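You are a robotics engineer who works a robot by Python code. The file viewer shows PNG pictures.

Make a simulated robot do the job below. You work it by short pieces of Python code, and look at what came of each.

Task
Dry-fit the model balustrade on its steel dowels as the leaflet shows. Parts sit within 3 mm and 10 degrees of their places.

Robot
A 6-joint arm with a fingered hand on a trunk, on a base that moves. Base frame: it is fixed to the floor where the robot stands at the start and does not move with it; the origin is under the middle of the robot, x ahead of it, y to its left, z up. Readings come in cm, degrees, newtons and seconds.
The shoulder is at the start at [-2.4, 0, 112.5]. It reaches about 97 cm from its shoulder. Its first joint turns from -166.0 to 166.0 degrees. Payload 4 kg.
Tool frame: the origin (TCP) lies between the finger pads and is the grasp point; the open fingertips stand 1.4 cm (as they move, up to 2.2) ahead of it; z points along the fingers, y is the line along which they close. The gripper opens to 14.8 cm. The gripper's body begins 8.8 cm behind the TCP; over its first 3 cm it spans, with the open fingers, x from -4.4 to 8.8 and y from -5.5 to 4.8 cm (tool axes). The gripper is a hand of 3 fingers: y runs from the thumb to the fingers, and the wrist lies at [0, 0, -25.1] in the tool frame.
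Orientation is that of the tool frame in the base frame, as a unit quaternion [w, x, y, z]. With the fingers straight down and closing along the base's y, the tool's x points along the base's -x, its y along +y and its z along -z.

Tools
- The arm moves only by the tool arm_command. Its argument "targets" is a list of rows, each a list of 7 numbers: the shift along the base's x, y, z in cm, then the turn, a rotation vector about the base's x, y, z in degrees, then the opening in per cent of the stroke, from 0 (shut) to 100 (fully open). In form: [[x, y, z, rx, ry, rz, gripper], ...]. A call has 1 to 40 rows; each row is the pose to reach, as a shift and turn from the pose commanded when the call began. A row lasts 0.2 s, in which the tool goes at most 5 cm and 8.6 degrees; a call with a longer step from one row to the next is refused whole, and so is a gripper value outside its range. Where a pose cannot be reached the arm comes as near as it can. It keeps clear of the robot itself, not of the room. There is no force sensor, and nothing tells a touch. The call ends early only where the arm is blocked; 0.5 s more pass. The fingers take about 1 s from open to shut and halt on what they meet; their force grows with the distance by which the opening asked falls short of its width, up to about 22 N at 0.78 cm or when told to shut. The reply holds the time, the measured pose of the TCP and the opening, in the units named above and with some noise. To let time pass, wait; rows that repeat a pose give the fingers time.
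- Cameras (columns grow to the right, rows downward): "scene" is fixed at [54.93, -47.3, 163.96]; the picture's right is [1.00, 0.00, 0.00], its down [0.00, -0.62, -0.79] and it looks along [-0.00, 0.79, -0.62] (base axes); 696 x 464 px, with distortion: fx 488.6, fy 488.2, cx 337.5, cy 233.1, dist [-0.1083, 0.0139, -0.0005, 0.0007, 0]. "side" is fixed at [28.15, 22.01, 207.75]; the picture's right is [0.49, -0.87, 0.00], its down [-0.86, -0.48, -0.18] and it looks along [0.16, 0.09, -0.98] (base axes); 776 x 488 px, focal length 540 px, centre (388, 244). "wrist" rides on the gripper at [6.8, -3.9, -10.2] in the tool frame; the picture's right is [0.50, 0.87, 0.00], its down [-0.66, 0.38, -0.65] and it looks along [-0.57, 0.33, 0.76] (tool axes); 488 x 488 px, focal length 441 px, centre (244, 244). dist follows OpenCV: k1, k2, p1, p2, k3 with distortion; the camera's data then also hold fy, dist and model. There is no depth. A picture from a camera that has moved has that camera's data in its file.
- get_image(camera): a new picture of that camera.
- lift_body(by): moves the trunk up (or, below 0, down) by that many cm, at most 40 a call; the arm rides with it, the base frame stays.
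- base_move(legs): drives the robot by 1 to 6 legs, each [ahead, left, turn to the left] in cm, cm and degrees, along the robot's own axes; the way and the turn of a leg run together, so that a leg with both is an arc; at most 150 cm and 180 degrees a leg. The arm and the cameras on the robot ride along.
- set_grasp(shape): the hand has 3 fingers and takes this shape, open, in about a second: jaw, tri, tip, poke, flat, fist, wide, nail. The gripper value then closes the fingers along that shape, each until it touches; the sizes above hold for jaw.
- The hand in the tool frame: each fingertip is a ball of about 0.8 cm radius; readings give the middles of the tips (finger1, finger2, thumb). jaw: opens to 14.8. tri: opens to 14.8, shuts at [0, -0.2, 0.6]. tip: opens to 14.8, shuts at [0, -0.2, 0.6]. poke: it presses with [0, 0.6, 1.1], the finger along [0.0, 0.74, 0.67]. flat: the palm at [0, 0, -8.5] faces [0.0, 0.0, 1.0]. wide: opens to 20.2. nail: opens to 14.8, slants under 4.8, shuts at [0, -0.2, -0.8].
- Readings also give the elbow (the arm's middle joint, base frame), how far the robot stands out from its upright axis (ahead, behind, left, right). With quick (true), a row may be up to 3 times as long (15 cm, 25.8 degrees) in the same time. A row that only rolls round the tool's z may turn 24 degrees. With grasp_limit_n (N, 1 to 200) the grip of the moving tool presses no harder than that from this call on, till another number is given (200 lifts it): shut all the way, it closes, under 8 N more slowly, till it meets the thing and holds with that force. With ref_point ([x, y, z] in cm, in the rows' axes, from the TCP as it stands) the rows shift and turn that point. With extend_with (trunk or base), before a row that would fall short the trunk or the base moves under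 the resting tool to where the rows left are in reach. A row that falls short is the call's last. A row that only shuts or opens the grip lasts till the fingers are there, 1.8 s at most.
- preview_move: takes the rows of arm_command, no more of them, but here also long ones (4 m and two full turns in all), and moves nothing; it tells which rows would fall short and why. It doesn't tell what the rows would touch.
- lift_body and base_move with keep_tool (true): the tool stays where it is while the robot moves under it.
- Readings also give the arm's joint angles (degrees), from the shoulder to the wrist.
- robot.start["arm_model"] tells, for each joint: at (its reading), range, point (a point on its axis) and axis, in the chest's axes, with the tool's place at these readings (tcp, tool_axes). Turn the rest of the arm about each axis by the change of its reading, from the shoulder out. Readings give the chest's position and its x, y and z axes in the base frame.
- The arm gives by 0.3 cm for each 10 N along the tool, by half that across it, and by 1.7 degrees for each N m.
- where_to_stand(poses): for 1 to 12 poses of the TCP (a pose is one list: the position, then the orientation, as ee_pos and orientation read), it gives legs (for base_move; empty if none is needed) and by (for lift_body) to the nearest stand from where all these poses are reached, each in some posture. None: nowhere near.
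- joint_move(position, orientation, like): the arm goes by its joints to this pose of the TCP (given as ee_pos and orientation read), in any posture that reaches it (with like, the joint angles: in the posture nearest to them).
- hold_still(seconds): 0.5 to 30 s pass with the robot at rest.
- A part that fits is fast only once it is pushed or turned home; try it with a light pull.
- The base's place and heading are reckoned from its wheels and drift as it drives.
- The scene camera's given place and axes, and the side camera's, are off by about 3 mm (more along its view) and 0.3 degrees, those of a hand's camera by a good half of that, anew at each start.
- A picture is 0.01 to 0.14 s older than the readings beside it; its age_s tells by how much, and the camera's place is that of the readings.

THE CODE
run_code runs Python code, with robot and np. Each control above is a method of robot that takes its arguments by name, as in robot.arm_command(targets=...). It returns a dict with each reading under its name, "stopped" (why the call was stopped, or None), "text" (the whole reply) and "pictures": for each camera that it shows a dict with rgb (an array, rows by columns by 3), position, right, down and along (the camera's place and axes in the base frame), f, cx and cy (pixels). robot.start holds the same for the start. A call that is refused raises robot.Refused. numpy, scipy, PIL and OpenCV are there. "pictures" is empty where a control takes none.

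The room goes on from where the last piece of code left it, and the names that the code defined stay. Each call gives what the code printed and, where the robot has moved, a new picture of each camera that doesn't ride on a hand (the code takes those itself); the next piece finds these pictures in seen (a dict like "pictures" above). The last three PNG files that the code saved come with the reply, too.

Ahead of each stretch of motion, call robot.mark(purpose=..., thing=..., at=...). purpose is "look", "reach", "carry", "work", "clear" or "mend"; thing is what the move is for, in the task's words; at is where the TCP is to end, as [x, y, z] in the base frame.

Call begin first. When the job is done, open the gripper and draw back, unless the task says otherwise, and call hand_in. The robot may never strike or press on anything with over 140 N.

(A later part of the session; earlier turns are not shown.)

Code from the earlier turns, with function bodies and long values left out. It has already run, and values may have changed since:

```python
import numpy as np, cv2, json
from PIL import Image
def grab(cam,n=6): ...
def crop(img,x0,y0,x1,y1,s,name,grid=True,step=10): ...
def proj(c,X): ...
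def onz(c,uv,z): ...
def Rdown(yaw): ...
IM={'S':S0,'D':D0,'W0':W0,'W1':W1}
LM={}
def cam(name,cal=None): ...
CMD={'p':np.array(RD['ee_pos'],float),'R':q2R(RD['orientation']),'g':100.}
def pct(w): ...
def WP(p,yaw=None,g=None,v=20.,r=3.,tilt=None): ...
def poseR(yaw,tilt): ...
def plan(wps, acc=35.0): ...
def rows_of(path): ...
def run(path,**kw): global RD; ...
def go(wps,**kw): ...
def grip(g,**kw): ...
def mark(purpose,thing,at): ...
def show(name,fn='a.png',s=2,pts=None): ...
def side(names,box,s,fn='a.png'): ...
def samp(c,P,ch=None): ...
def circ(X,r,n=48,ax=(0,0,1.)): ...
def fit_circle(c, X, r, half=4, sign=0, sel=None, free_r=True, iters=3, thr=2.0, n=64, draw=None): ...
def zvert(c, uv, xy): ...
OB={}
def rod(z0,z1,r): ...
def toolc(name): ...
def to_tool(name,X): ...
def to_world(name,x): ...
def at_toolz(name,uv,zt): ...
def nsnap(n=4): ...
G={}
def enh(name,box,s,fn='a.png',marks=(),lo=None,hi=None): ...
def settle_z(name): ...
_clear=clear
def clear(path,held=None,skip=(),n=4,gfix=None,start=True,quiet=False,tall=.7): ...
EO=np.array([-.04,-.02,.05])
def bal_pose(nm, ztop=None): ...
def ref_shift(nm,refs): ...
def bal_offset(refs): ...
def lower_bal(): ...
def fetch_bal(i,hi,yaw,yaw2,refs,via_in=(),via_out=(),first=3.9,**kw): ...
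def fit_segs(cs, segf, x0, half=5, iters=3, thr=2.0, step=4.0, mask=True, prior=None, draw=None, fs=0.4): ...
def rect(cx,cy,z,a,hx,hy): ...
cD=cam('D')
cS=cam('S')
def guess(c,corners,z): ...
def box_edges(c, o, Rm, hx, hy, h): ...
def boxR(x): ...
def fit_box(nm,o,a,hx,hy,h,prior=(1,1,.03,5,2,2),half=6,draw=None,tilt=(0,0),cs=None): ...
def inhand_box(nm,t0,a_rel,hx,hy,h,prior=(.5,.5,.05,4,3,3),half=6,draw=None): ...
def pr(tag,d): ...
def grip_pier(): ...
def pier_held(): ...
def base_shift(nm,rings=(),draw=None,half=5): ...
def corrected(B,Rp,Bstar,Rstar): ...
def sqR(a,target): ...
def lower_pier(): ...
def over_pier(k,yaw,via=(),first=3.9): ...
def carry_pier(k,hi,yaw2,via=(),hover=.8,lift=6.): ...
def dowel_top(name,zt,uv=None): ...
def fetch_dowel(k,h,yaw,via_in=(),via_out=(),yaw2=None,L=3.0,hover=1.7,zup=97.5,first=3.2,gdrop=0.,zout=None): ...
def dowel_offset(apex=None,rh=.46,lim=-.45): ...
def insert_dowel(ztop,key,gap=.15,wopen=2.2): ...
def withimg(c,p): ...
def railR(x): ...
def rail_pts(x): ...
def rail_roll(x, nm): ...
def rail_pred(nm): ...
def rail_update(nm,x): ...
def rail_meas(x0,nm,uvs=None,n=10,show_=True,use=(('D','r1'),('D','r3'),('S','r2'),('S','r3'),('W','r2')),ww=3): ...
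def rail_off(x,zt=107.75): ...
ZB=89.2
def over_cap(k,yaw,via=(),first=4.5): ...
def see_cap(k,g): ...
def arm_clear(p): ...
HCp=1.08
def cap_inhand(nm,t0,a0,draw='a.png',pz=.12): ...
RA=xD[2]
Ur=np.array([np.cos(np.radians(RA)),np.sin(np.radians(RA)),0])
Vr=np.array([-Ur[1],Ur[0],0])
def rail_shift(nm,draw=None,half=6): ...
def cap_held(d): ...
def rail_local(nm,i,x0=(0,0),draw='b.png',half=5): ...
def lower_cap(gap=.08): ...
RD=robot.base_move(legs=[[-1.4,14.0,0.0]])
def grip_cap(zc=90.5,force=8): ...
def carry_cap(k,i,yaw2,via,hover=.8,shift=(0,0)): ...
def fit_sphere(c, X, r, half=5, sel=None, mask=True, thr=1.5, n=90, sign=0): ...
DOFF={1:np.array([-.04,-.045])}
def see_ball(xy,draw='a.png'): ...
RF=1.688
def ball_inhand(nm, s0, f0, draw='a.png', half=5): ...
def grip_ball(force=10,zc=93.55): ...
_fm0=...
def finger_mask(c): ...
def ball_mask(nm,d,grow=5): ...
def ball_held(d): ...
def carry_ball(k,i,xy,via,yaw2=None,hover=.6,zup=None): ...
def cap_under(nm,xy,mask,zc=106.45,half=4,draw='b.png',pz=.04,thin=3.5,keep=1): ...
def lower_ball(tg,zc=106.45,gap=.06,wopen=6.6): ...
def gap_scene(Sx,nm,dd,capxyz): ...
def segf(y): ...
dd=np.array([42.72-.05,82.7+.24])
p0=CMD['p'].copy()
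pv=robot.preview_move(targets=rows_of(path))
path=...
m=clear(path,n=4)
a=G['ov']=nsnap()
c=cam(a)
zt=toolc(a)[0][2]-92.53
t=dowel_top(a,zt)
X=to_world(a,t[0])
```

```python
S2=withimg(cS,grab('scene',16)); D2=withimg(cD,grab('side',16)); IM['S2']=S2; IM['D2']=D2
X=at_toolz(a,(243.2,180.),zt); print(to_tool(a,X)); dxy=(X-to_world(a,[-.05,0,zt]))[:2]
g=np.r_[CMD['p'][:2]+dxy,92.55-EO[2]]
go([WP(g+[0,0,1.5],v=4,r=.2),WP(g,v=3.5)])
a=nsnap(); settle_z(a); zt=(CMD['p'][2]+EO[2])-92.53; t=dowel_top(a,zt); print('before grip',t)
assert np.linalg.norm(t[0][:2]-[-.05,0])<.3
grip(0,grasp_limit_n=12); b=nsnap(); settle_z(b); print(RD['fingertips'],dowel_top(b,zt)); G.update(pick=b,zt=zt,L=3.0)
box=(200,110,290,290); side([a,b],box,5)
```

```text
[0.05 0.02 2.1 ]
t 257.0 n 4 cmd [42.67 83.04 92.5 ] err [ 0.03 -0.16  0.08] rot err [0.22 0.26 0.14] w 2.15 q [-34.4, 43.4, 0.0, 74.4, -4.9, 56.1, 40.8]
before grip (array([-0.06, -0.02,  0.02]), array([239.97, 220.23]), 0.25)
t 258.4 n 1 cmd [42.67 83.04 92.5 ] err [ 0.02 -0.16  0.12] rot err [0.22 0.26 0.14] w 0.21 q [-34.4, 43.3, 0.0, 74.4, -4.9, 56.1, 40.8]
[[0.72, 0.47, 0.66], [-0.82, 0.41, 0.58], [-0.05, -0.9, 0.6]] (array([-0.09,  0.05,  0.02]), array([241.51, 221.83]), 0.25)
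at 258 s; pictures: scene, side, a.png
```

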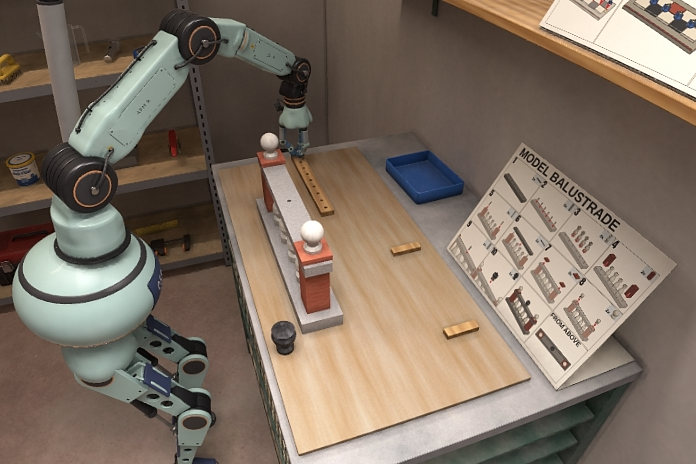

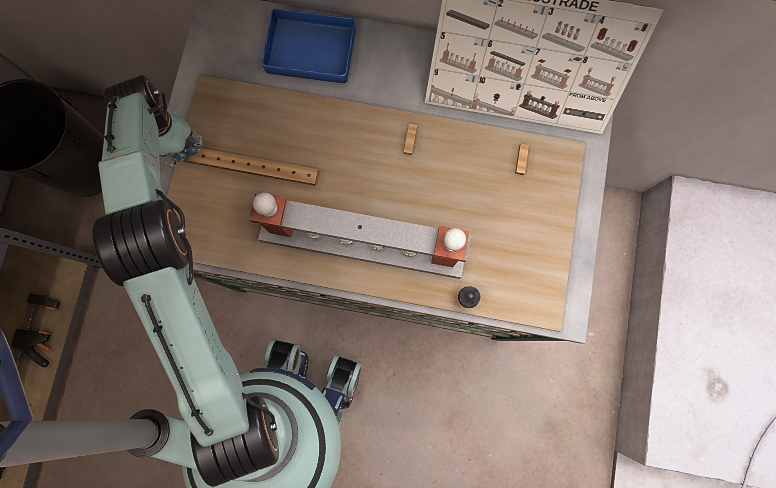

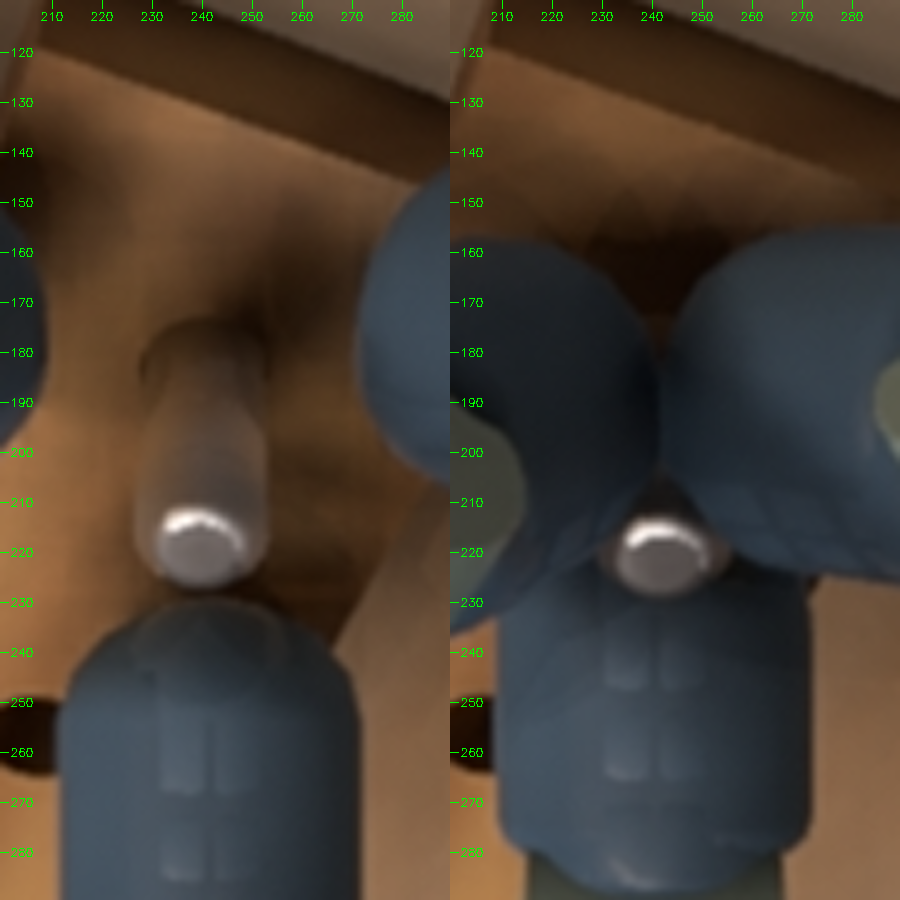

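```python
OB.pop('d1',None); h=np.array([44.49,38.25,105.37]); G['h']=h; L=3.0; zt=G['zt']; g=CMD['p'].copy()
off=Rdown(-80)@np.array([-.05,0,0]); q=np.array([h[0]-off[0],h[1]-off[1],h[2]+1.7+L+zt])-EO
path=plan([WP(g+[0,0,1.6],v=5,r=.1),WP([g[0]+.5,g[1]-1.5,101],v=16,r=5.),WP([50.3,58,113.5],v=22,r=11),WP(q+[0,0,2.4],v=22,r=2.4),WP(q,v=7)])
m=clear(path,rod(zt,zt+L,.4),skip=['rack','board'],gfix=3,n=5); assert m>1
mark('carry','steel dowel',q-[0,0,3.0]); run(path)
G['hov']=nsnap(6); settle_z(G['hov']); show(G['hov'],'b.png',pts={})
dowel_offset(apex=(240,161),rh=.44,lim=-.75)
```

```text
clear: held-balRail 1.7@17, hand-balRail 3.3@17, hand-balB1 3.8@11, held-baltS3 4.1@17, held-balS3 4.2@17
t 262.2 n 17 cmd [ 44.52  38.32 110.04] err [-0.09  0.01  0.15] rot err [0.22 0.26 0.23] w 0.23 q [13.7, 3.9, 0.0, 107.5, 2.3, 61.5, -10.7]
hole [ 44.41  38.22 105.37] r 0.431 vs [-0.08 -0.03  0.  ] | top [-0.08  0.07  0.02] bot [-0.13  0.05  2.9 ] 0.002 16 | hole-top [-0.06 -0.05] hole-bot [-0.04 -0.01 -1.83]
corr [-0.04 -0.02]
at 262 s; pictures: scene, side, b.png, a.png
```

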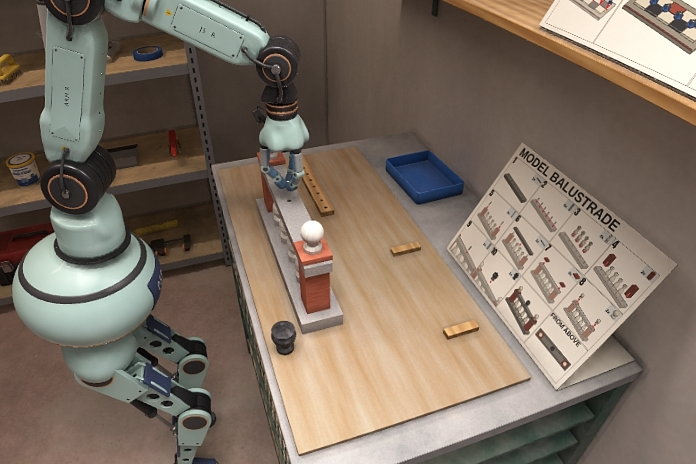

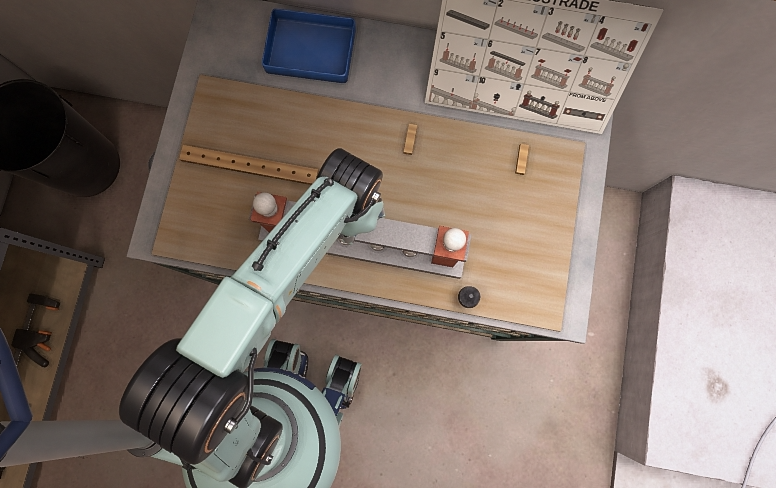

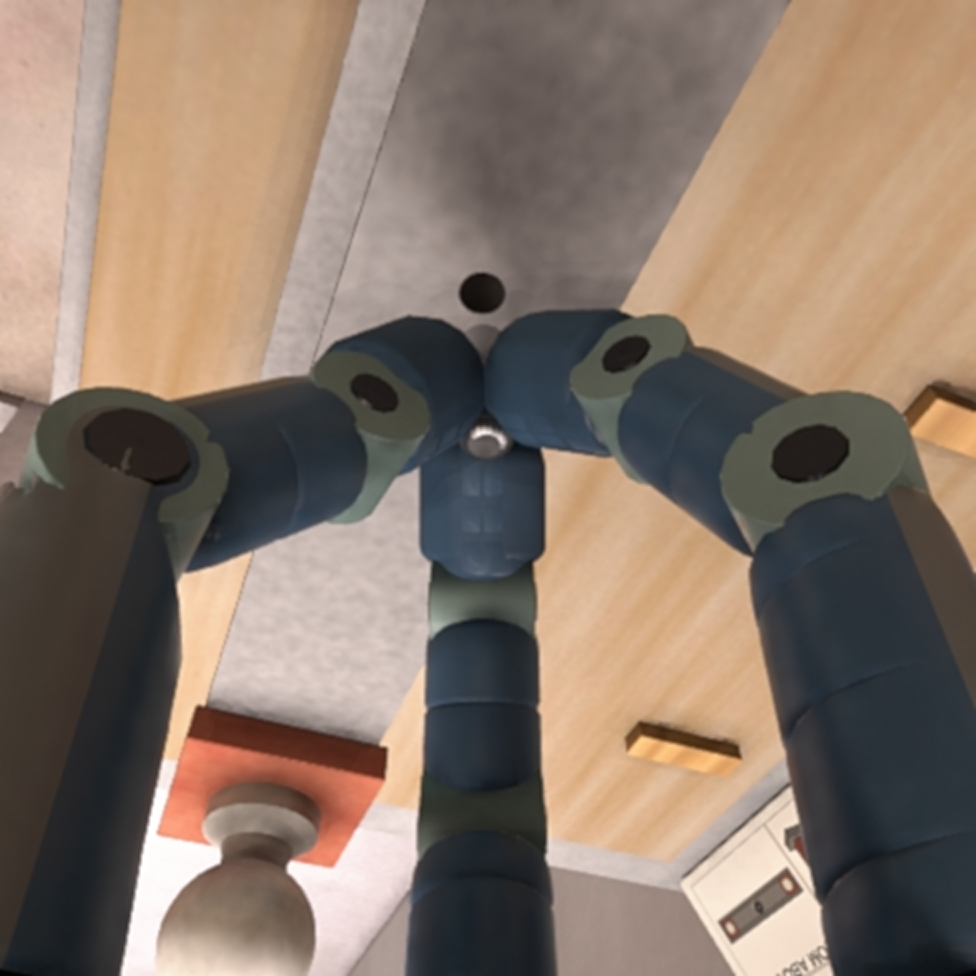

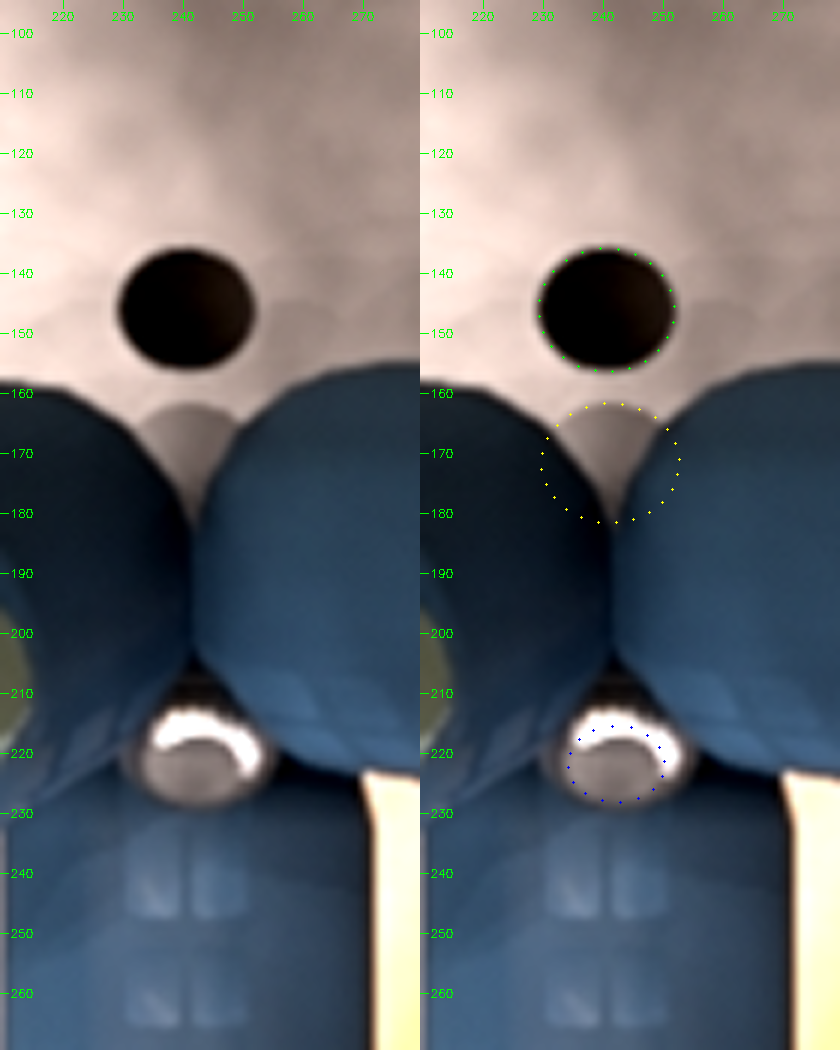

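```python
insert_dowel(106.87,'M',gap=.28)
show(G['rel'],'a.png',pts={})
```

```text
t 263.7 n 6 cmd [ 44.48  38.3  107.12] err [-0.18 -0.    0.14] rot err [0.15 0.18 0.14] w 0.23 q [13.5, 5.8, 0.0, 110.2, 2.3, 56.9, -10.7]
top moved px [-0.34  0.21]
t 264.7 n 1 cmd [ 44.48  38.3  107.12] err [-0.18 -0.    0.15] rot err [0.15 0.18 0.14] w 2.43 q [13.5, 5.8, 0.0, 110.2, 2.3, 56.9, -10.7]
hole [ 44.38  38.2  105.37] top (array([-0.07, -0.03,  0.3 ]), array([239.8 , 214.63]), 0.25) top z if upright (np.float64(106.8217433633409), np.float64(0.0352373307570898))
at 265 s; pictures: scene, side, b.png, a.png
```

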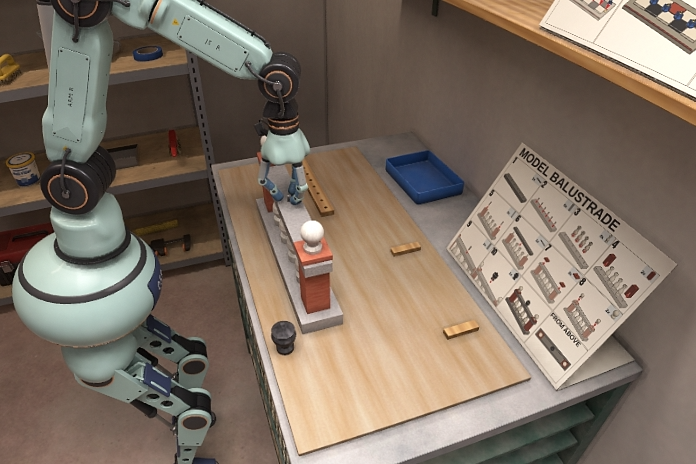

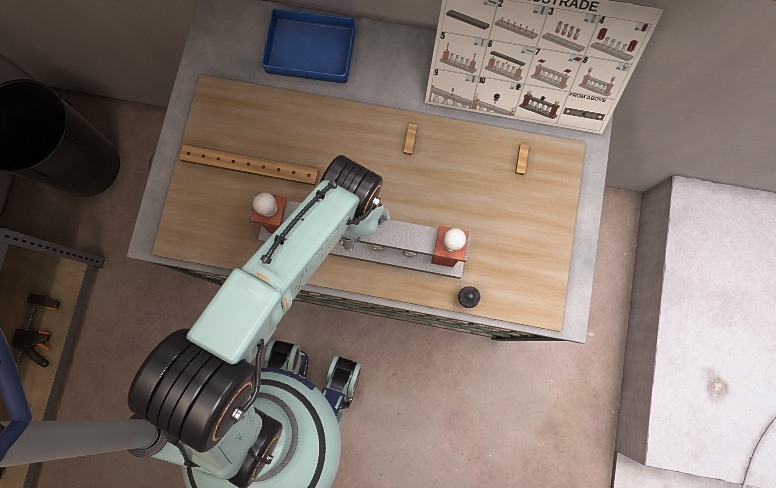

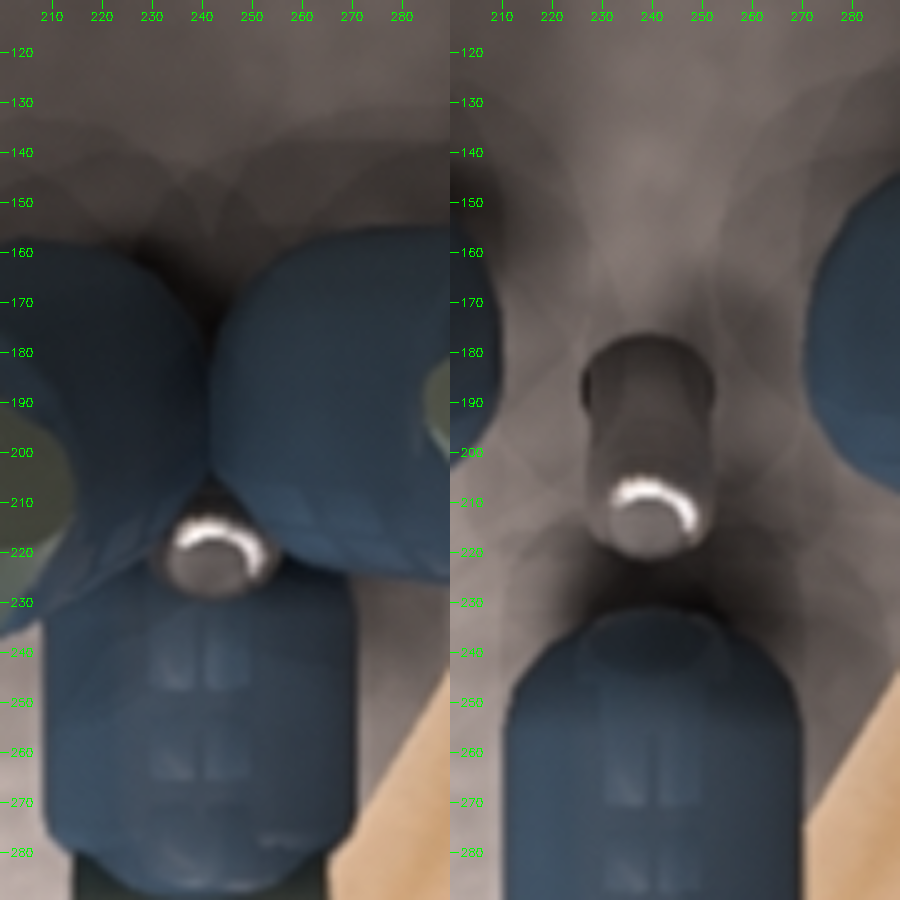

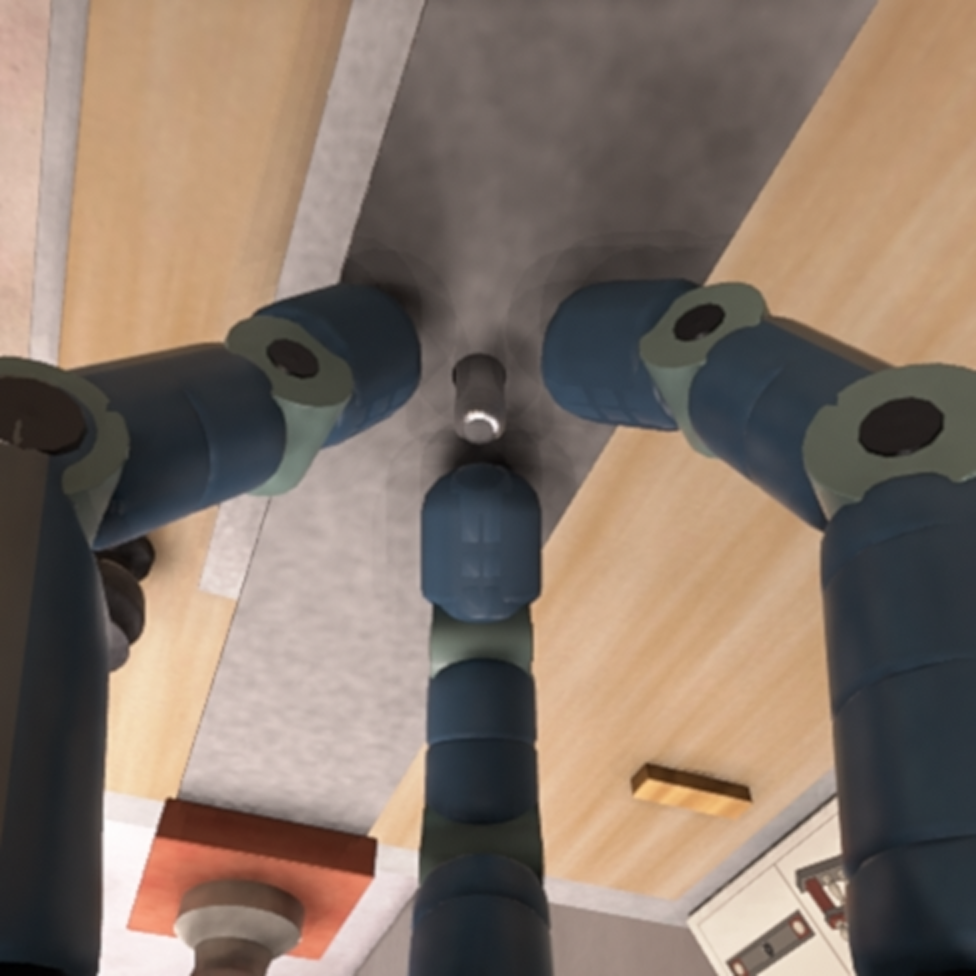

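```python
G['mrel']=G['rel']; G['mhov']=G['hov']; print(G['rel'],G['hov'])
Image.fromarray(np.hstack([enh(G['hov'],(75,345,200,450),6,fn=None),enh(G['rel'],(60,383,195,488),6,fn=None)])).save('a.png')
Xu=np.array([44.8,12.3,93.]); L_=[]
for k in IM:
    if not k.startswith('W'): continue
    try: c=cam(k)
    except Exception: continue
    v=Xu-c['position']
    if v@c['along']<3: continue
    u=proj(c,Xu)[0]
    if 30<u[0]<458 and 30<u[1]<458 and not _fm0(c)[int(u[1]),int(u[0])] or k in('W114',): L_.append((k,u,np.linalg.norm(v),np.degrees(np.arcsin(-v[2]/np.linalg.norm(v)))))
for l in L_: print(l)
crop(S2['rgb'],262,312,306,362,16,'b.png')
```

```text
W122 W120
('W0', array([250.32, 161.13]), np.float64(40.67946587438347), np.float64(59.893290871201884))
('W114', array([133.93, 127.82]), np.float64(34.495581049433845), np.float64(61.08659865171495))
('W120', array([ 58.08, 283.85]), np.float64(42.68021032100939), np.float64(40.16667947621141))
('W121', array([ 47.16, 308.92]), np.float64(40.83961799681277), np.float64(37.060009221327114))
at 265 s; pictures: a.png, b.png
```

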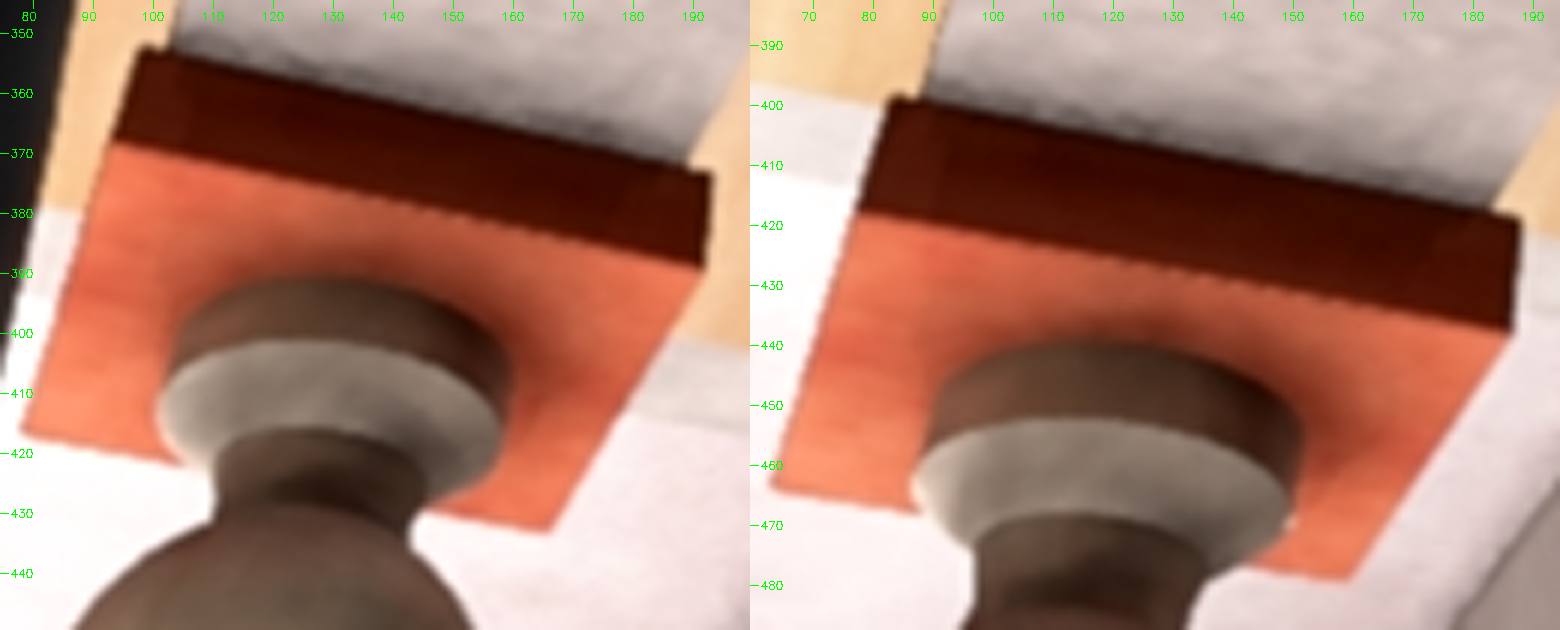

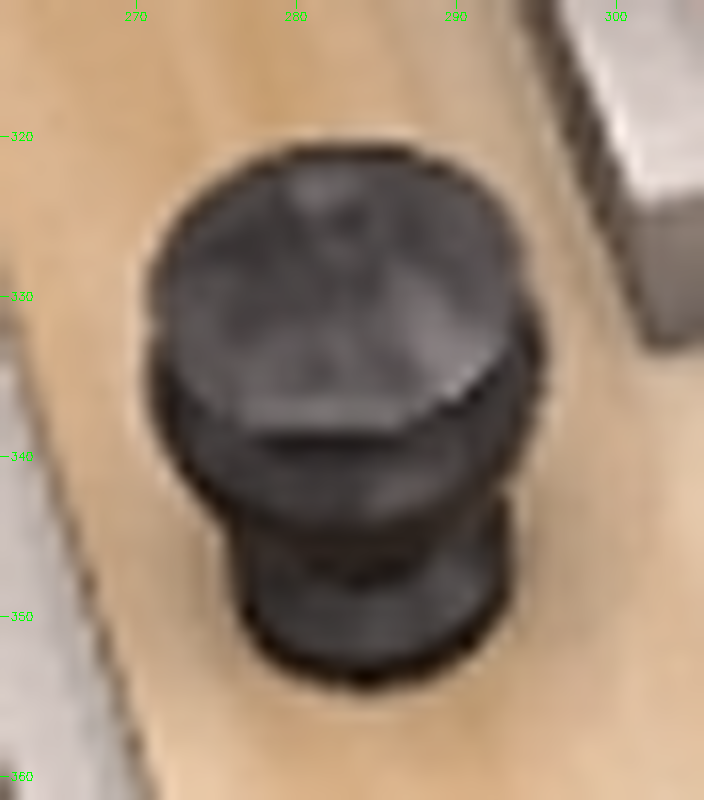

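```python
res=[]
for nm in ['W116','W120','W122']:
    c=cam(nm)
    def segf(y):
        _,Vv=box_edges(c,np.r_[y[:2],106.46],boxR([0,0,0,18.2,0,0]),2.89,2.89,HCp); L_=lambda a,b,t0,t1:(Vv[a]+(Vv[b]-Vv[a])*t0,Vv[a]+(Vv[b]-Vv[a])*t1)
        return [L_((1,1,0),(-1,1,0),0,1),L_((1,1,1),(-1,1,1),.08,.92),L_((1,1,0),(1,-1,0),0,.8),L_((-1,1,0),(-1,-1,0),0,.8)]
    y,r_,n=fit_segs(c,segf,[50.2,21.24],half=4,step=2,mask=False); out=[]
    for zr in(.7,.8,.9):
        o=fit_circle(c,np.r_[y,106.46+zr],RF,half=4,sel=lambda n,p:n[1]<-.3,thr=1,sign=-1,free_r=False); e=o[0][:2]-y; out.append((zr,round(e@Ur[:2],3),round(e@Vr[:2],3),round(o[2],3)))
    print(nm,y,r_,n,out)
Image.fromarray(np.hstack([enh('W0',(218,125,285,200),10,fn=None,lo=5,hi=130),enh('W114',(88,78,172,160),10,fn=None,lo=5,hi=130)[:750]])).save('a.png')
enh('W121',(25,262,95,345),10,fn='b.png',lo=5,hi=130)
```

```text
W116 [50.2  21.24] 0.18 [87 69 59 59] [(0.7, np.float64(-0.012), np.float64(-0.094), np.float64(0.003)), (0.8, np.float64(-0.013), np.float64(-0.052), np.float64(0.002)), (0.9, np.float64(-0.014), np.float64(-0.009), np.float64(0.003))]
W120 [50.09 21.21] 0.11 [51 41 21 21] [(0.7, np.float64(0.01), np.float64(-0.174), np.float64(0.01)), (0.8, np.float64(-0.008), np.float64(0.003), np.float64(0.008)), (0.9, np.float64(-0.025), np.float64(0.18), np.float64(0.008))]
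W122 [50.03 21.24] 0.13 [56 45 20 20] [(0.7, np.float64(0.002), np.float64(-0.196), np.float64(0.008)), (0.8, np.float64(-0.019), np.float64(0.03), np.float64(0.008)), (0.9, np.float64(-0.04), np.float64(0.256), np.float64(0.007))]
at 265 s; pictures: a.png, b.png
```

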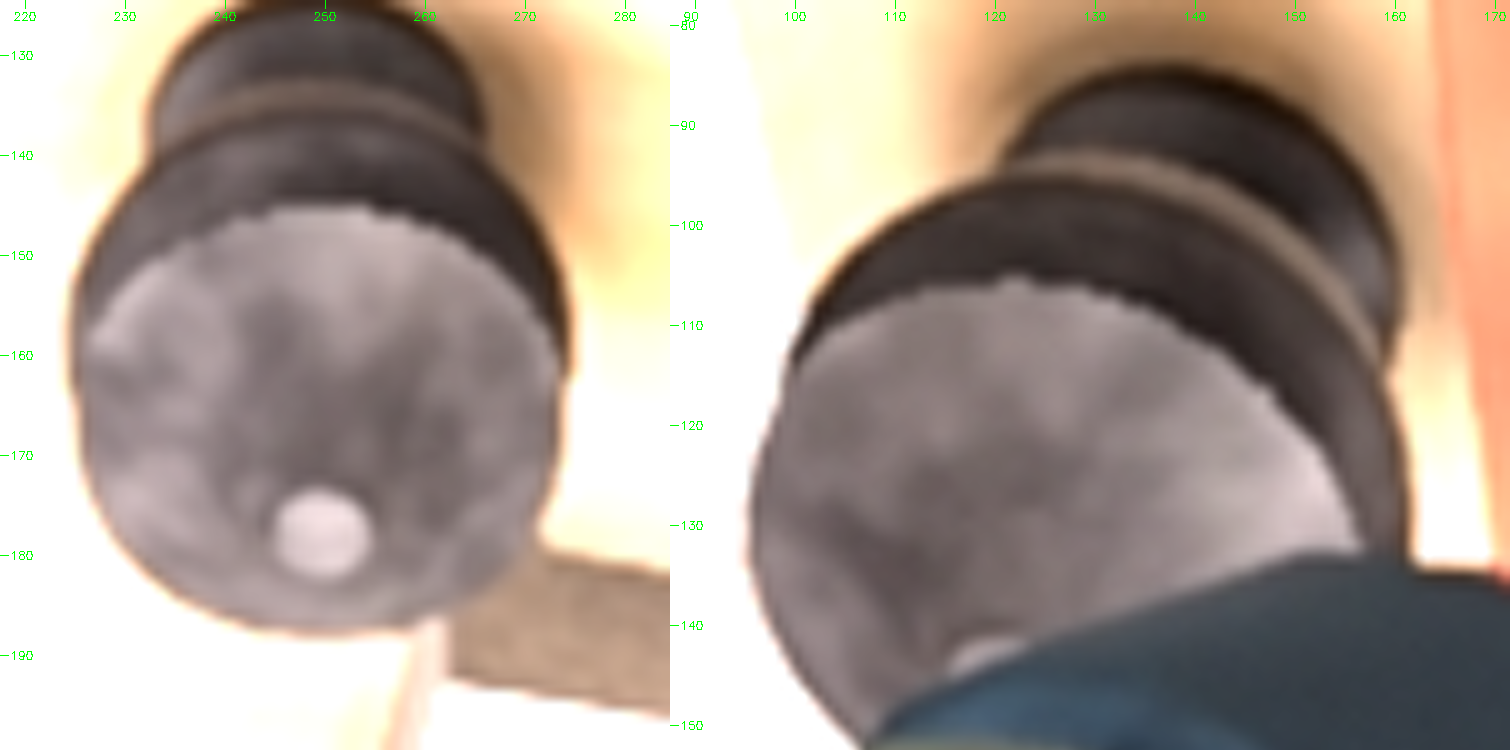

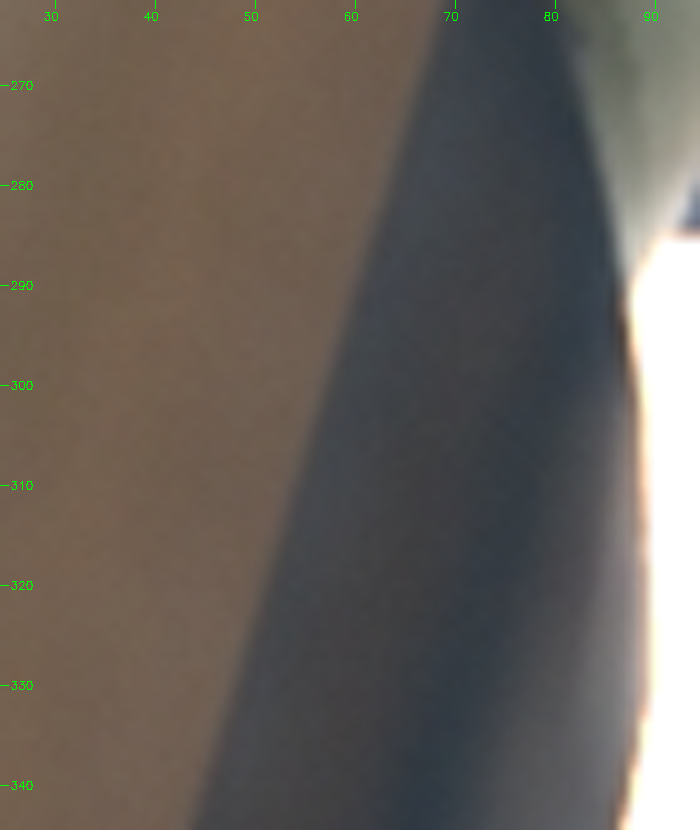

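```python
views={'W0':cam('W0'),'W114':cam('W114'),'W122':cam('W122'),'S2':S2,'D2':D2}
# axis from the foot's bottom edge in each view
ax={}
for k,sel,x0 in [('W0',lambda n,p:n[1]<-.25,[44.85,12.15]),('W114',lambda n,p:n[1]<-.3 and n[0]>-.5,[44.7,12.4]),('S2',lambda n,p:n[1]>.3,[44.85,12.15])]:
    o=fit_circle(views[k],np.r_[x0,ZB],1.62,half=4,sign=1,sel=sel); print(k,'foot',o[0],round(o[1],3),round(o[2],3),len(o[3])); ax[k]=o[0][:2]
c=views['W0']; print('W0 top flat',zvert(c,(249.8,177.8),np.r_[ax['W0'],ZB]))
for k,sel in [('W0',lambda n,p:True),('W114',lambda n,p:p[1]<131 or (p[0]<108 and p[1]<148))]:
    for z in(94.2,94.6,95.0):
        uv={'W0':(249.6,166.3),'W114':(126.5,133)}[k]; X=onz(views[k],uv,z)
        o=fit_circle(views[k],X,2.1,half=4,sel=sel); print(k,'lid',o[0],round(o[1],3),round(o[2],3),len(o[3]),'off axis',o[0][:2]-ax[k])
Image.fromarray(np.hstack([enh('W122',(40,258,90,345),10,fn=None,lo=5,hi=130),enh('D2',(452,280,486,314),25,fn=None,lo=5,hi=130)[:850].repeat(1,0).astype(np.uint8) if False else np.pad(enh('D2',(452,280,486,314),25,fn=None,lo=5,hi=130),((0,20),(0,0),(0,0)))])).save('a.png')
```

```text
W0 foot [44.67 12.12 89.2 ] 1.692 0.002 27
W114 foot [44.53 12.36 89.2 ] 1.687 0.001 19
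S2 foot [44.67 12.06 89.2 ] 1.689 0.01 27
W0 top flat (np.float64(96.13138038955897), np.float64(0.012863268743325273))
W0 lid [44.81 12.22 94.2 ] 2.215 0.013 60 off axis [0.15 0.1 ]
W0 lid [44.61 12.09 94.6 ] 2.189 0.013 60 off axis [-0.06 -0.03]
W0 lid [44.4  11.97 95.  ] 2.163 0.012 60 off axis [-0.26 -0.15]
W114 lid [44.5  12.19 94.2 ] 2.207 0.009 35 off axis [-0.03 -0.17]
W114 lid [44.55 12.42 94.6 ] 2.177 0.009 35 off axis [0.01 0.06]
W114 lid [44.59 12.65 95.  ] 2.146 0.009 35 off axis [0.06 0.29]
at 265 s; pictures: a.png
```

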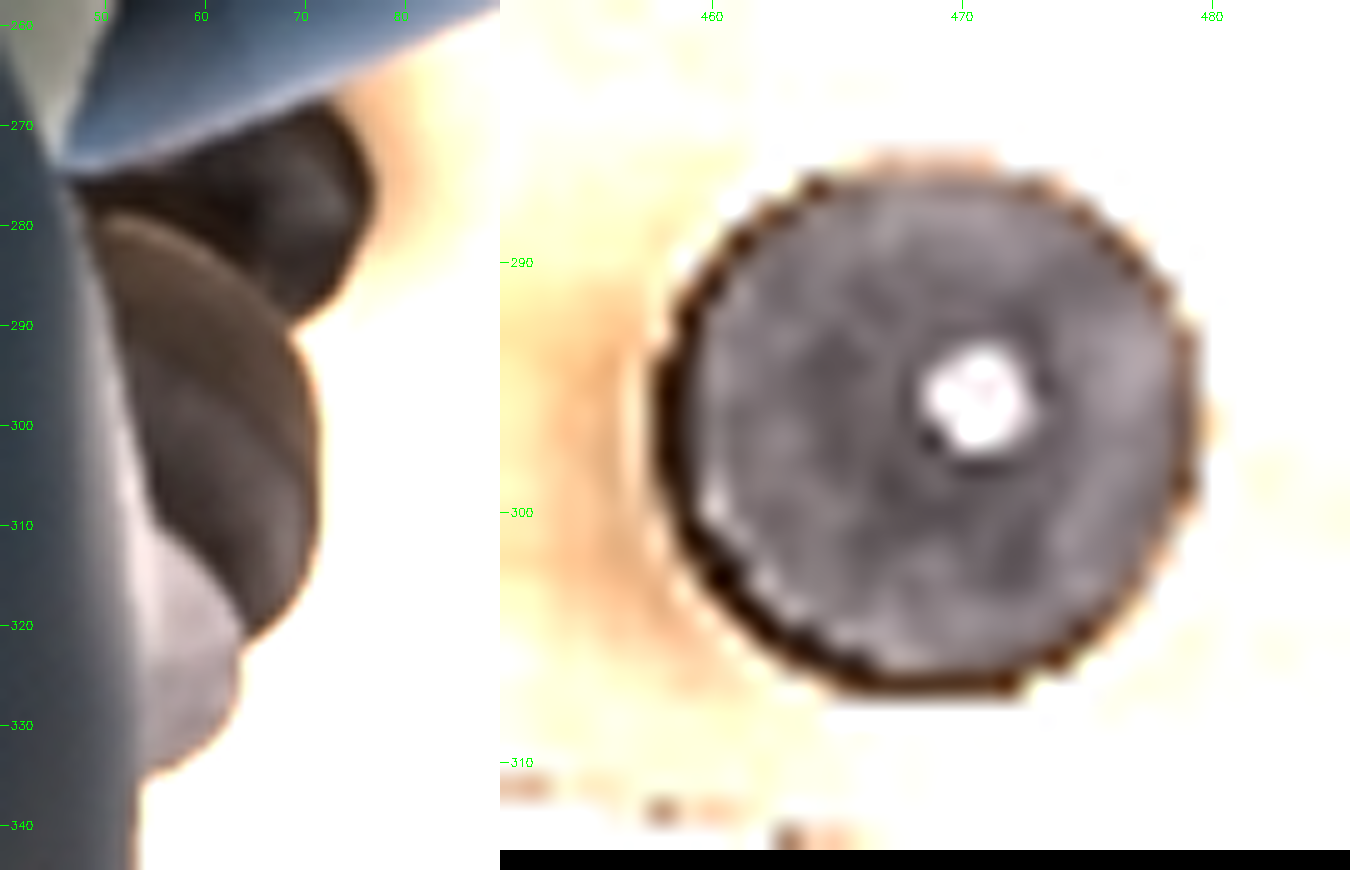

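```python
def ring_curve(c,xy,uv,zs):
    return [(round(z,2),round(np.linalg.norm(onz(c,uv,z)[:2]-xy),2)) for z in zs]
zs=np.arange(91.6,94.3,.2)
for k,pts in [('W0',[(250,135.8),(250,132.2),(224.3,158),(274.5,158)]),('W114',[(130,95.0),(131,92.2),(161.5,128)])]:
    for p in pts: print(k,p,[r for z,r in ring_curve(views[k],ax[k],p,zs)])
print(np.round(zs,1))
c=views['W122']; o=fit_circle(c,[44.45,12.4,94.49],2.185,half=4,free_r=False,sel=lambda n,p:p[0]>56); print(o[:3]); ax['W122']=o[0][:2]
for p in [(55,279.8),(57,295),(66,301.5),(71.5,305),(70,316)]: print('W122',p,[r for z,r in ring_curve(c,ax['W122'],p,zs)])
# visual hull from the scene view
m=(S2['f32'].mean(2)<125); hull=[]
for z in np.arange(89.3,96.3,.2):
    r=0
    for r_ in np.arange(.3,3,.02):
        P=proj(S2,circ(np.r_[ax['S2'],z],r_,40)); v=np.array([samp(S2,p[None])[0].mean() for p in P])
        if v.max()>128: break
        r=r_
    hull.append((round(z,1),round(r,2)))
print([(float(a),float(b)) for a,b in hull])
```

```text
W0 (250, 135.8) [np.float64(1.59), np.float64(1.69), np.float64(1.79), np.float64(1.89), np.float64(1.99), np.float64(2.1), np.float64(2.2), np.float64(2.3), np.float64(2.4), np.float64(2.5), np.float64(2.6), np.float64(2.71), np.float64(2.81), np.float64(2.91)]
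W0 (250, 132.2) [np.float64(1.94), np.float64(2.04), np.float64(2.14), np.float64(2.24), np.float64(2.34), np.float64(2.44), np.float64(2.54), np.float64(2.64), np.float64(2.74), np.float64(2.84), np.float64(2.94), np.float64(3.04), np.float64(3.14), np.float64(3.24)]
W0 (224.3, 158) [np.float64(2.43), np.float64(2.39), np.float64(2.36), np.float64(2.33), np.float64(2.3), np.float64(2.29), np.float64(2.27), np.float64(2.26), np.float64(2.26), np.float64(2.27), np.float64(2.28), np.float64(2.29), np.float64(2.31), np.float64(2.34)]
W0 (274.5, 158) [np.float64(2.47), np.float64(2.43), np.float64(2.39), np.float64(2.35), np.float64(2.32), np.float64(2.3), np.float64(2.28), np.float64(2.27), np.float64(2.26), np.float64(2.26), np.float64(2.27), np.float64(2.28), np.float64(2.3), np.float64(2.32)]
W114 (130, 95.0) [np.float64(1.76), np.float64(1.84), np.float64(1.92), np.float64(2.01), np.float64(2.09), np.float64(2.17), np.float64(2.26), np.float64(2.35), np.float64(2.43), np.float64(2.52), np.float64(2.61), np.float64(2.7), np.float64(2.79), np.float64(2.88)]
W114 (131, 92.2) [np.float64(1.97), np.float64(2.05), np.float64(2.13), np.float64(2.22), np.float64(2.3), np.float64(2.39), np.float64(2.47), np.float64(2.56), np.float64(2.65), np.float64(2.74), np.float64(2.82), np.float64(2.91), np.float64(3.0), np.float64(3.09)]
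W114 (161.5, 128) [np.float64(2.14), np.float64(2.15), np.float64(2.15), np.float64(2.17), np.float64(2.18), np.float64(2.21), np.float64(2.23), np.float64(2.27), np.float64(2.3), np.float64(2.34), np.float64(2.39), np.float64(2.43), np.float64(2.48), np.float64(2.54)]
[91.6 91.8 92.  92.2 92.4 92.6 92.8 93.  93.2 93.4 93.6 93.8 94.  94.2]
(array([44.39, 12.41, 94.49]), 2.185, np.float64(0.01034706471125886))
W122 (55, 279.8) [np.float64(1.97), np.float64(2.21), np.float64(2.44), np.float64(2.67), np.float64(2.91), np.float64(3.14), np.float64(3.38), np.float64(3.61), np.float64(3.84), np.float64(4.08), np.float64(4.31), np.float64(4.55), np.float64(4.78), np.float64(5.02)]
W122 (57, 295) [np.float64(0.69), np.float64(0.8), np.float64(0.96), np.float64(1.15), np.float64(1.36), np.float64(1.58), np.float64(1.81), np.float64(2.05), np.float64(2.28), np.float64(2.52), np.float64(2.76), np.float64(3.0), np.float64(3.24), np.float64(3.49)]
W122 (66, 301.5) [np.float64(1.57), np.float64(1.54), np.float64(1.56), np.float64(1.62), np.float64(1.71), np.float64(1.83), np.float64(1.98), np.float64(2.14), np.float64(2.32), np.float64(2.52), np.float64(2.72), np.float64(2.93), np.float64(3.15), np.float64(3.37)]
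W122 (71.5, 305) [np.float64(2.14), np.float64(2.09), np.float64(2.07), np.float64(2.08), np.float64(2.13), np.float64(2.2), np.float64(2.29), np.float64(2.41), np.float64(2.55), np.float64(2.71), np.float64(2.88), np.float64(3.06), np.float64(3.25), np.float64(3.45)]
W122 (70, 316) [np.float64(3.1), np.float64(2.92), np.float64(2.77), np.float64(2.63), np.float64(2.51), np.float64(2.41), np.float64(2.34), np.float64(2.3), np.float64(2.29), np.float64(2.31), np.float64(2.35), np.float64(2.43), np.float64(2.53), np.float64(2.66)]
[(89.3, 1.78), (89.5, 1.8), (89.7, 1.8), (89.9, 1.78), (90.1, 1.76), (90.3, 1.76), (90.5, 1.78), (90.7, 1.76), (90.9, 1.78), (91.1, 1.64), (91.3, 1.62), (91.5, 1.42), (91.7, 1.34), (91.9, 1.28), (92.1, 1.2), (92.3, 1.16), (92.5, 1.16), (92.7, 1.1), (92.9, 1.06), (93.1, 1.06), (93.3, 1.04), (93.5, 1.06), (93.7, 1.1), (93.9, 1.18), (94.1, 1.3), (94.3, 1.48), (94.5, 1.48), (94.7, 1.92), (94.9, 1.8), (95.1, 1.7), (95.3, 1.54), (95.5, 1.36), (95.7, 1.18), (95.9, 1.0), (96.1, 0.84)]
at 265 s; pictures: none, as the robot has not moved
```

```python
OB['balRail']=('box',np.array([44.47,38.23]),18.48,2.6,21.5,105.37); OB['balP6']=('box',np.array([50.2,21.24]),18.6,2.4,2.4,103.14); OB['urn']=('cyl',np.array([44.5,12.38]),2.3,96.1)
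print(OB.keys())
```

```text
dict_keys(['urn', 'rack', 'base', 'board', 'tray', 'balS4', 'baltS4', 'balS5', 'baltS5', 'balS3', 'baltS3', 'balS2', 'baltS2', 'balP6', 'balP1', 'balRail', 'balC6', 'balC1', 'balB1', 'balB6', 'M'])
at 265 s; pictures: none, as the robot has not moved
```

```python
ux=np.array([44.5,12.38]); away=-(np.array([48.6,17.3])-ux); away/=np.linalg.norm(away)
def lean(deg): return np.array([-away[1],away[0]])*deg   # the hand's top leans along 'away'
print(poseR(0,lean(10))@[0,0,-1])
for tl in(0,6,10):
    row=[]
    for yaw in range(-160,21,10):
        pth=np.array([np.r_[ux,z,yaw,lean(tl),pct(6.6)] for z in(112,106,102,98,96,93.5)])
        row.append('%d:%.1f'%(yaw,_clear(pth,skip=['urn','board'],start=False,quiet=True)))
    print(tl,' '.join(row))
print(arm_clear(np.r_[ux,93.5]))
```

```text
[-0.11 -0.13  0.98]
0 -160:-3.1 -150:-2.8 -140:-1.8 -130:-0.6 -120:0.4 -110:-0.1 -100:-0.3 -90:0.0 -80:0.7 -70:1.3 -60:1.5 -50:1.4 -40:1.3 -30:1.5 -20:1.4 -10:1.0 0:0.4 10:-0.1 20:-0.3
6 -160:-2.3 -150:-1.8 -140:-0.8 -130:0.4 -120:0.7 -110:0.3 -100:0.1 -90:0.4 -80:1.1 -70:1.7 -60:2.3 -50:2.5 -40:2.4 -30:2.4 -20:1.8 -10:1.2 0:0.7 10:0.3 20:0.1
10 -160:-1.7 -150:-1.1 -140:-0.1 -130:1.1 -120:0.9 -110:0.5 -100:0.3 -90:0.6 -80:1.2 -70:1.8 -60:2.4 -50:3.0 -40:3.1 -30:2.4 -20:1.8 -10:1.3 0:0.9 10:0.5 20:0.3
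(array([ 21.77,  25.22, 141.61]), [(np.float64(2.4), 'balB6'), (np.float64(5.7), 'balC6')])
at 265 s; pictures: none, as the robot has not moved
```

```python
OB['M']=('cyl',np.array([44.39,38.2]),.4,106.85); p0=CMD['p'].copy()
path=plan([WP(p0+[0,0,3.2],v=9,r=1.5),WP([40.3,23,110.5],yaw=-52,g=pct(5.5),v=20,r=7),WP(np.r_[ux+away*1.6,105],yaw=-41,g=pct(7),v=18,r=3.5),WP(np.r_[ux,99.6],v=11,r=1),WP(np.r_[ux,98.2],v=6)])
m=clear(path,n=7); print(m,len(path)); print([ (i,arm_clear(s[:3])[1][0]) for i,s in enumerate(path) if i%2==0])
for i,s in enumerate(path): print(i,s[:4],round(_clear(s[None],start=False,quiet=True),1))
```

```text
clear: hand-balRail 0.3@0, hand-M 0.5@0, hand-balB6 1.0@6, hand-urn 1.7@14, hand-balC6 2.0@14, hand-baltS3 2.2@0, hand-baltS4 2.3@0
-0.39999999999999425 14
[(0, (np.float64(15.3), 'board')), (2, (np.float64(15.3), 'board')), (4, (np.float64(15.3), 'board')), (6, (np.float64(14.9), 'balB6')), (8, (np.float64(12.9), 'balB6')), (10, (np.float64(9.9), 'balB6')), (12, (np.float64(6.4), 'balB6'))]
0 [ 44.48  38.3  108.03 -80.  ] 0.7
1 [ 44.41  38.04 109.83 -79.52] 1.9
2 [ 43.66  35.31 110.36 -74.53] 2.1
3 [ 42.67  31.68 110.4  -67.89] 3.6
4 [ 41.73  28.04 110.39 -61.31] 2.8
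5 [ 41.21  24.43 110.02 -55.48] 1.3
6 [ 41.22  20.95 109.22 -50.72] 1.3
7 [ 41.72  17.73 108.04 -47.13] 2.1
8 [ 42.52  14.73 106.66 -44.32] 3.1
9 [ 43.31  12.25 104.94 -41.91] 4.8
10 [ 43.92  11.7  102.66 -41.01] 4.4
11 [ 44.3   12.14 100.66 -41.  ] 3.5
12 [ 44.49  12.37  99.   -41.  ] 2.2
13 [ 44.5   12.38  98.2  -41.  ] 1.7
at 265 s; pictures: none, as the robot has not moved
```

```python
path=plan([WP(p0+[0,0,3.6],v=9,r=1.6),WP([37.8,21.5,112],yaw=-54,g=pct(4),v=21,r=7),WP(np.r_[ux+away*1.8,105],yaw=-41,g=pct(7),v=19,r=3.5),WP(np.r_[ux,99.6],v=11,r=1),WP(np.r_[ux,98.2],v=6)])
cl=[round(_clear(s[None],start=False,quiet=True),1) for s in path]; print(cl); clear(path,n=6)
pv=robot.preview_move(targets=rows_of(path)); print(pv['text'][:60])
assert min(cl[3:11])>2.3 and 'every row is in reach' in pv['text']
mark('reach','urn',[ux[0],ux[1],93.5]); run(path)
a=G['ov']=nsnap(6); settle_z(a); c=cam(a)
ZL=94.49; RL=2.185; RU=1.69
o=fit_circle(c,np.r_[ux,ZL],RL,half=8); print('lid',o[:3],to_tool(a,o[0])); G['X']=o[0]
o2=fit_circle(c,np.r_[o[0][:2],ZB],RU,half=4,sign=1,sel=lambda n,p:n[1]<-.75,free_r=False); print('foot',o2[:3],len(o2[3]))
enh(a,(160,40,330,250),5,marks=[(o[3],(0,255,0)),(o2[3],(255,0,0))],lo=5,hi=150); show(a,'b.png',pts={})
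```

```text
[np.float64(0.7), np.float64(2.0), np.float64(2.6), np.float64(4.4), np.float64(4.4), np.float64(3.8), np.float64(3.8), np.float64(4.3), np.float64(4.0), np.float64(5.1), np.float64(4.5), np.float64(3.6), np.float64(2.2), np.float64(1.7)]
clear: hand-balRail 0.3@0, hand-M 0.5@0, hand-urn 1.7@14, hand-balC6 2.0@14, hand-baltS3 2.2@0, hand-baltS4 2.3@0
every row is in reach
fingertips at the last pose, as now be
t 267.9 n 14 cmd [44.5  12.38 98.2 ] err [ 0.06 -0.19  0.15] rot err [-0.24  0.34  0.25] w 6.97 q [45.2, 23.6, 0.0, 102.5, 6.7, 48.9, -84.6]
lid (array([44.5 , 12.18, 94.49]), np.float64(2.197580538388644), np.float64(0.004145034712528695)) [-0.03 -0.03  3.78]
foot (array([44.47, 12.19, 89.2 ]), 1.69, np.float64(0.0019814887870439613)) 15
at 268 s; pictures: scene, side, a.png, b.png
```

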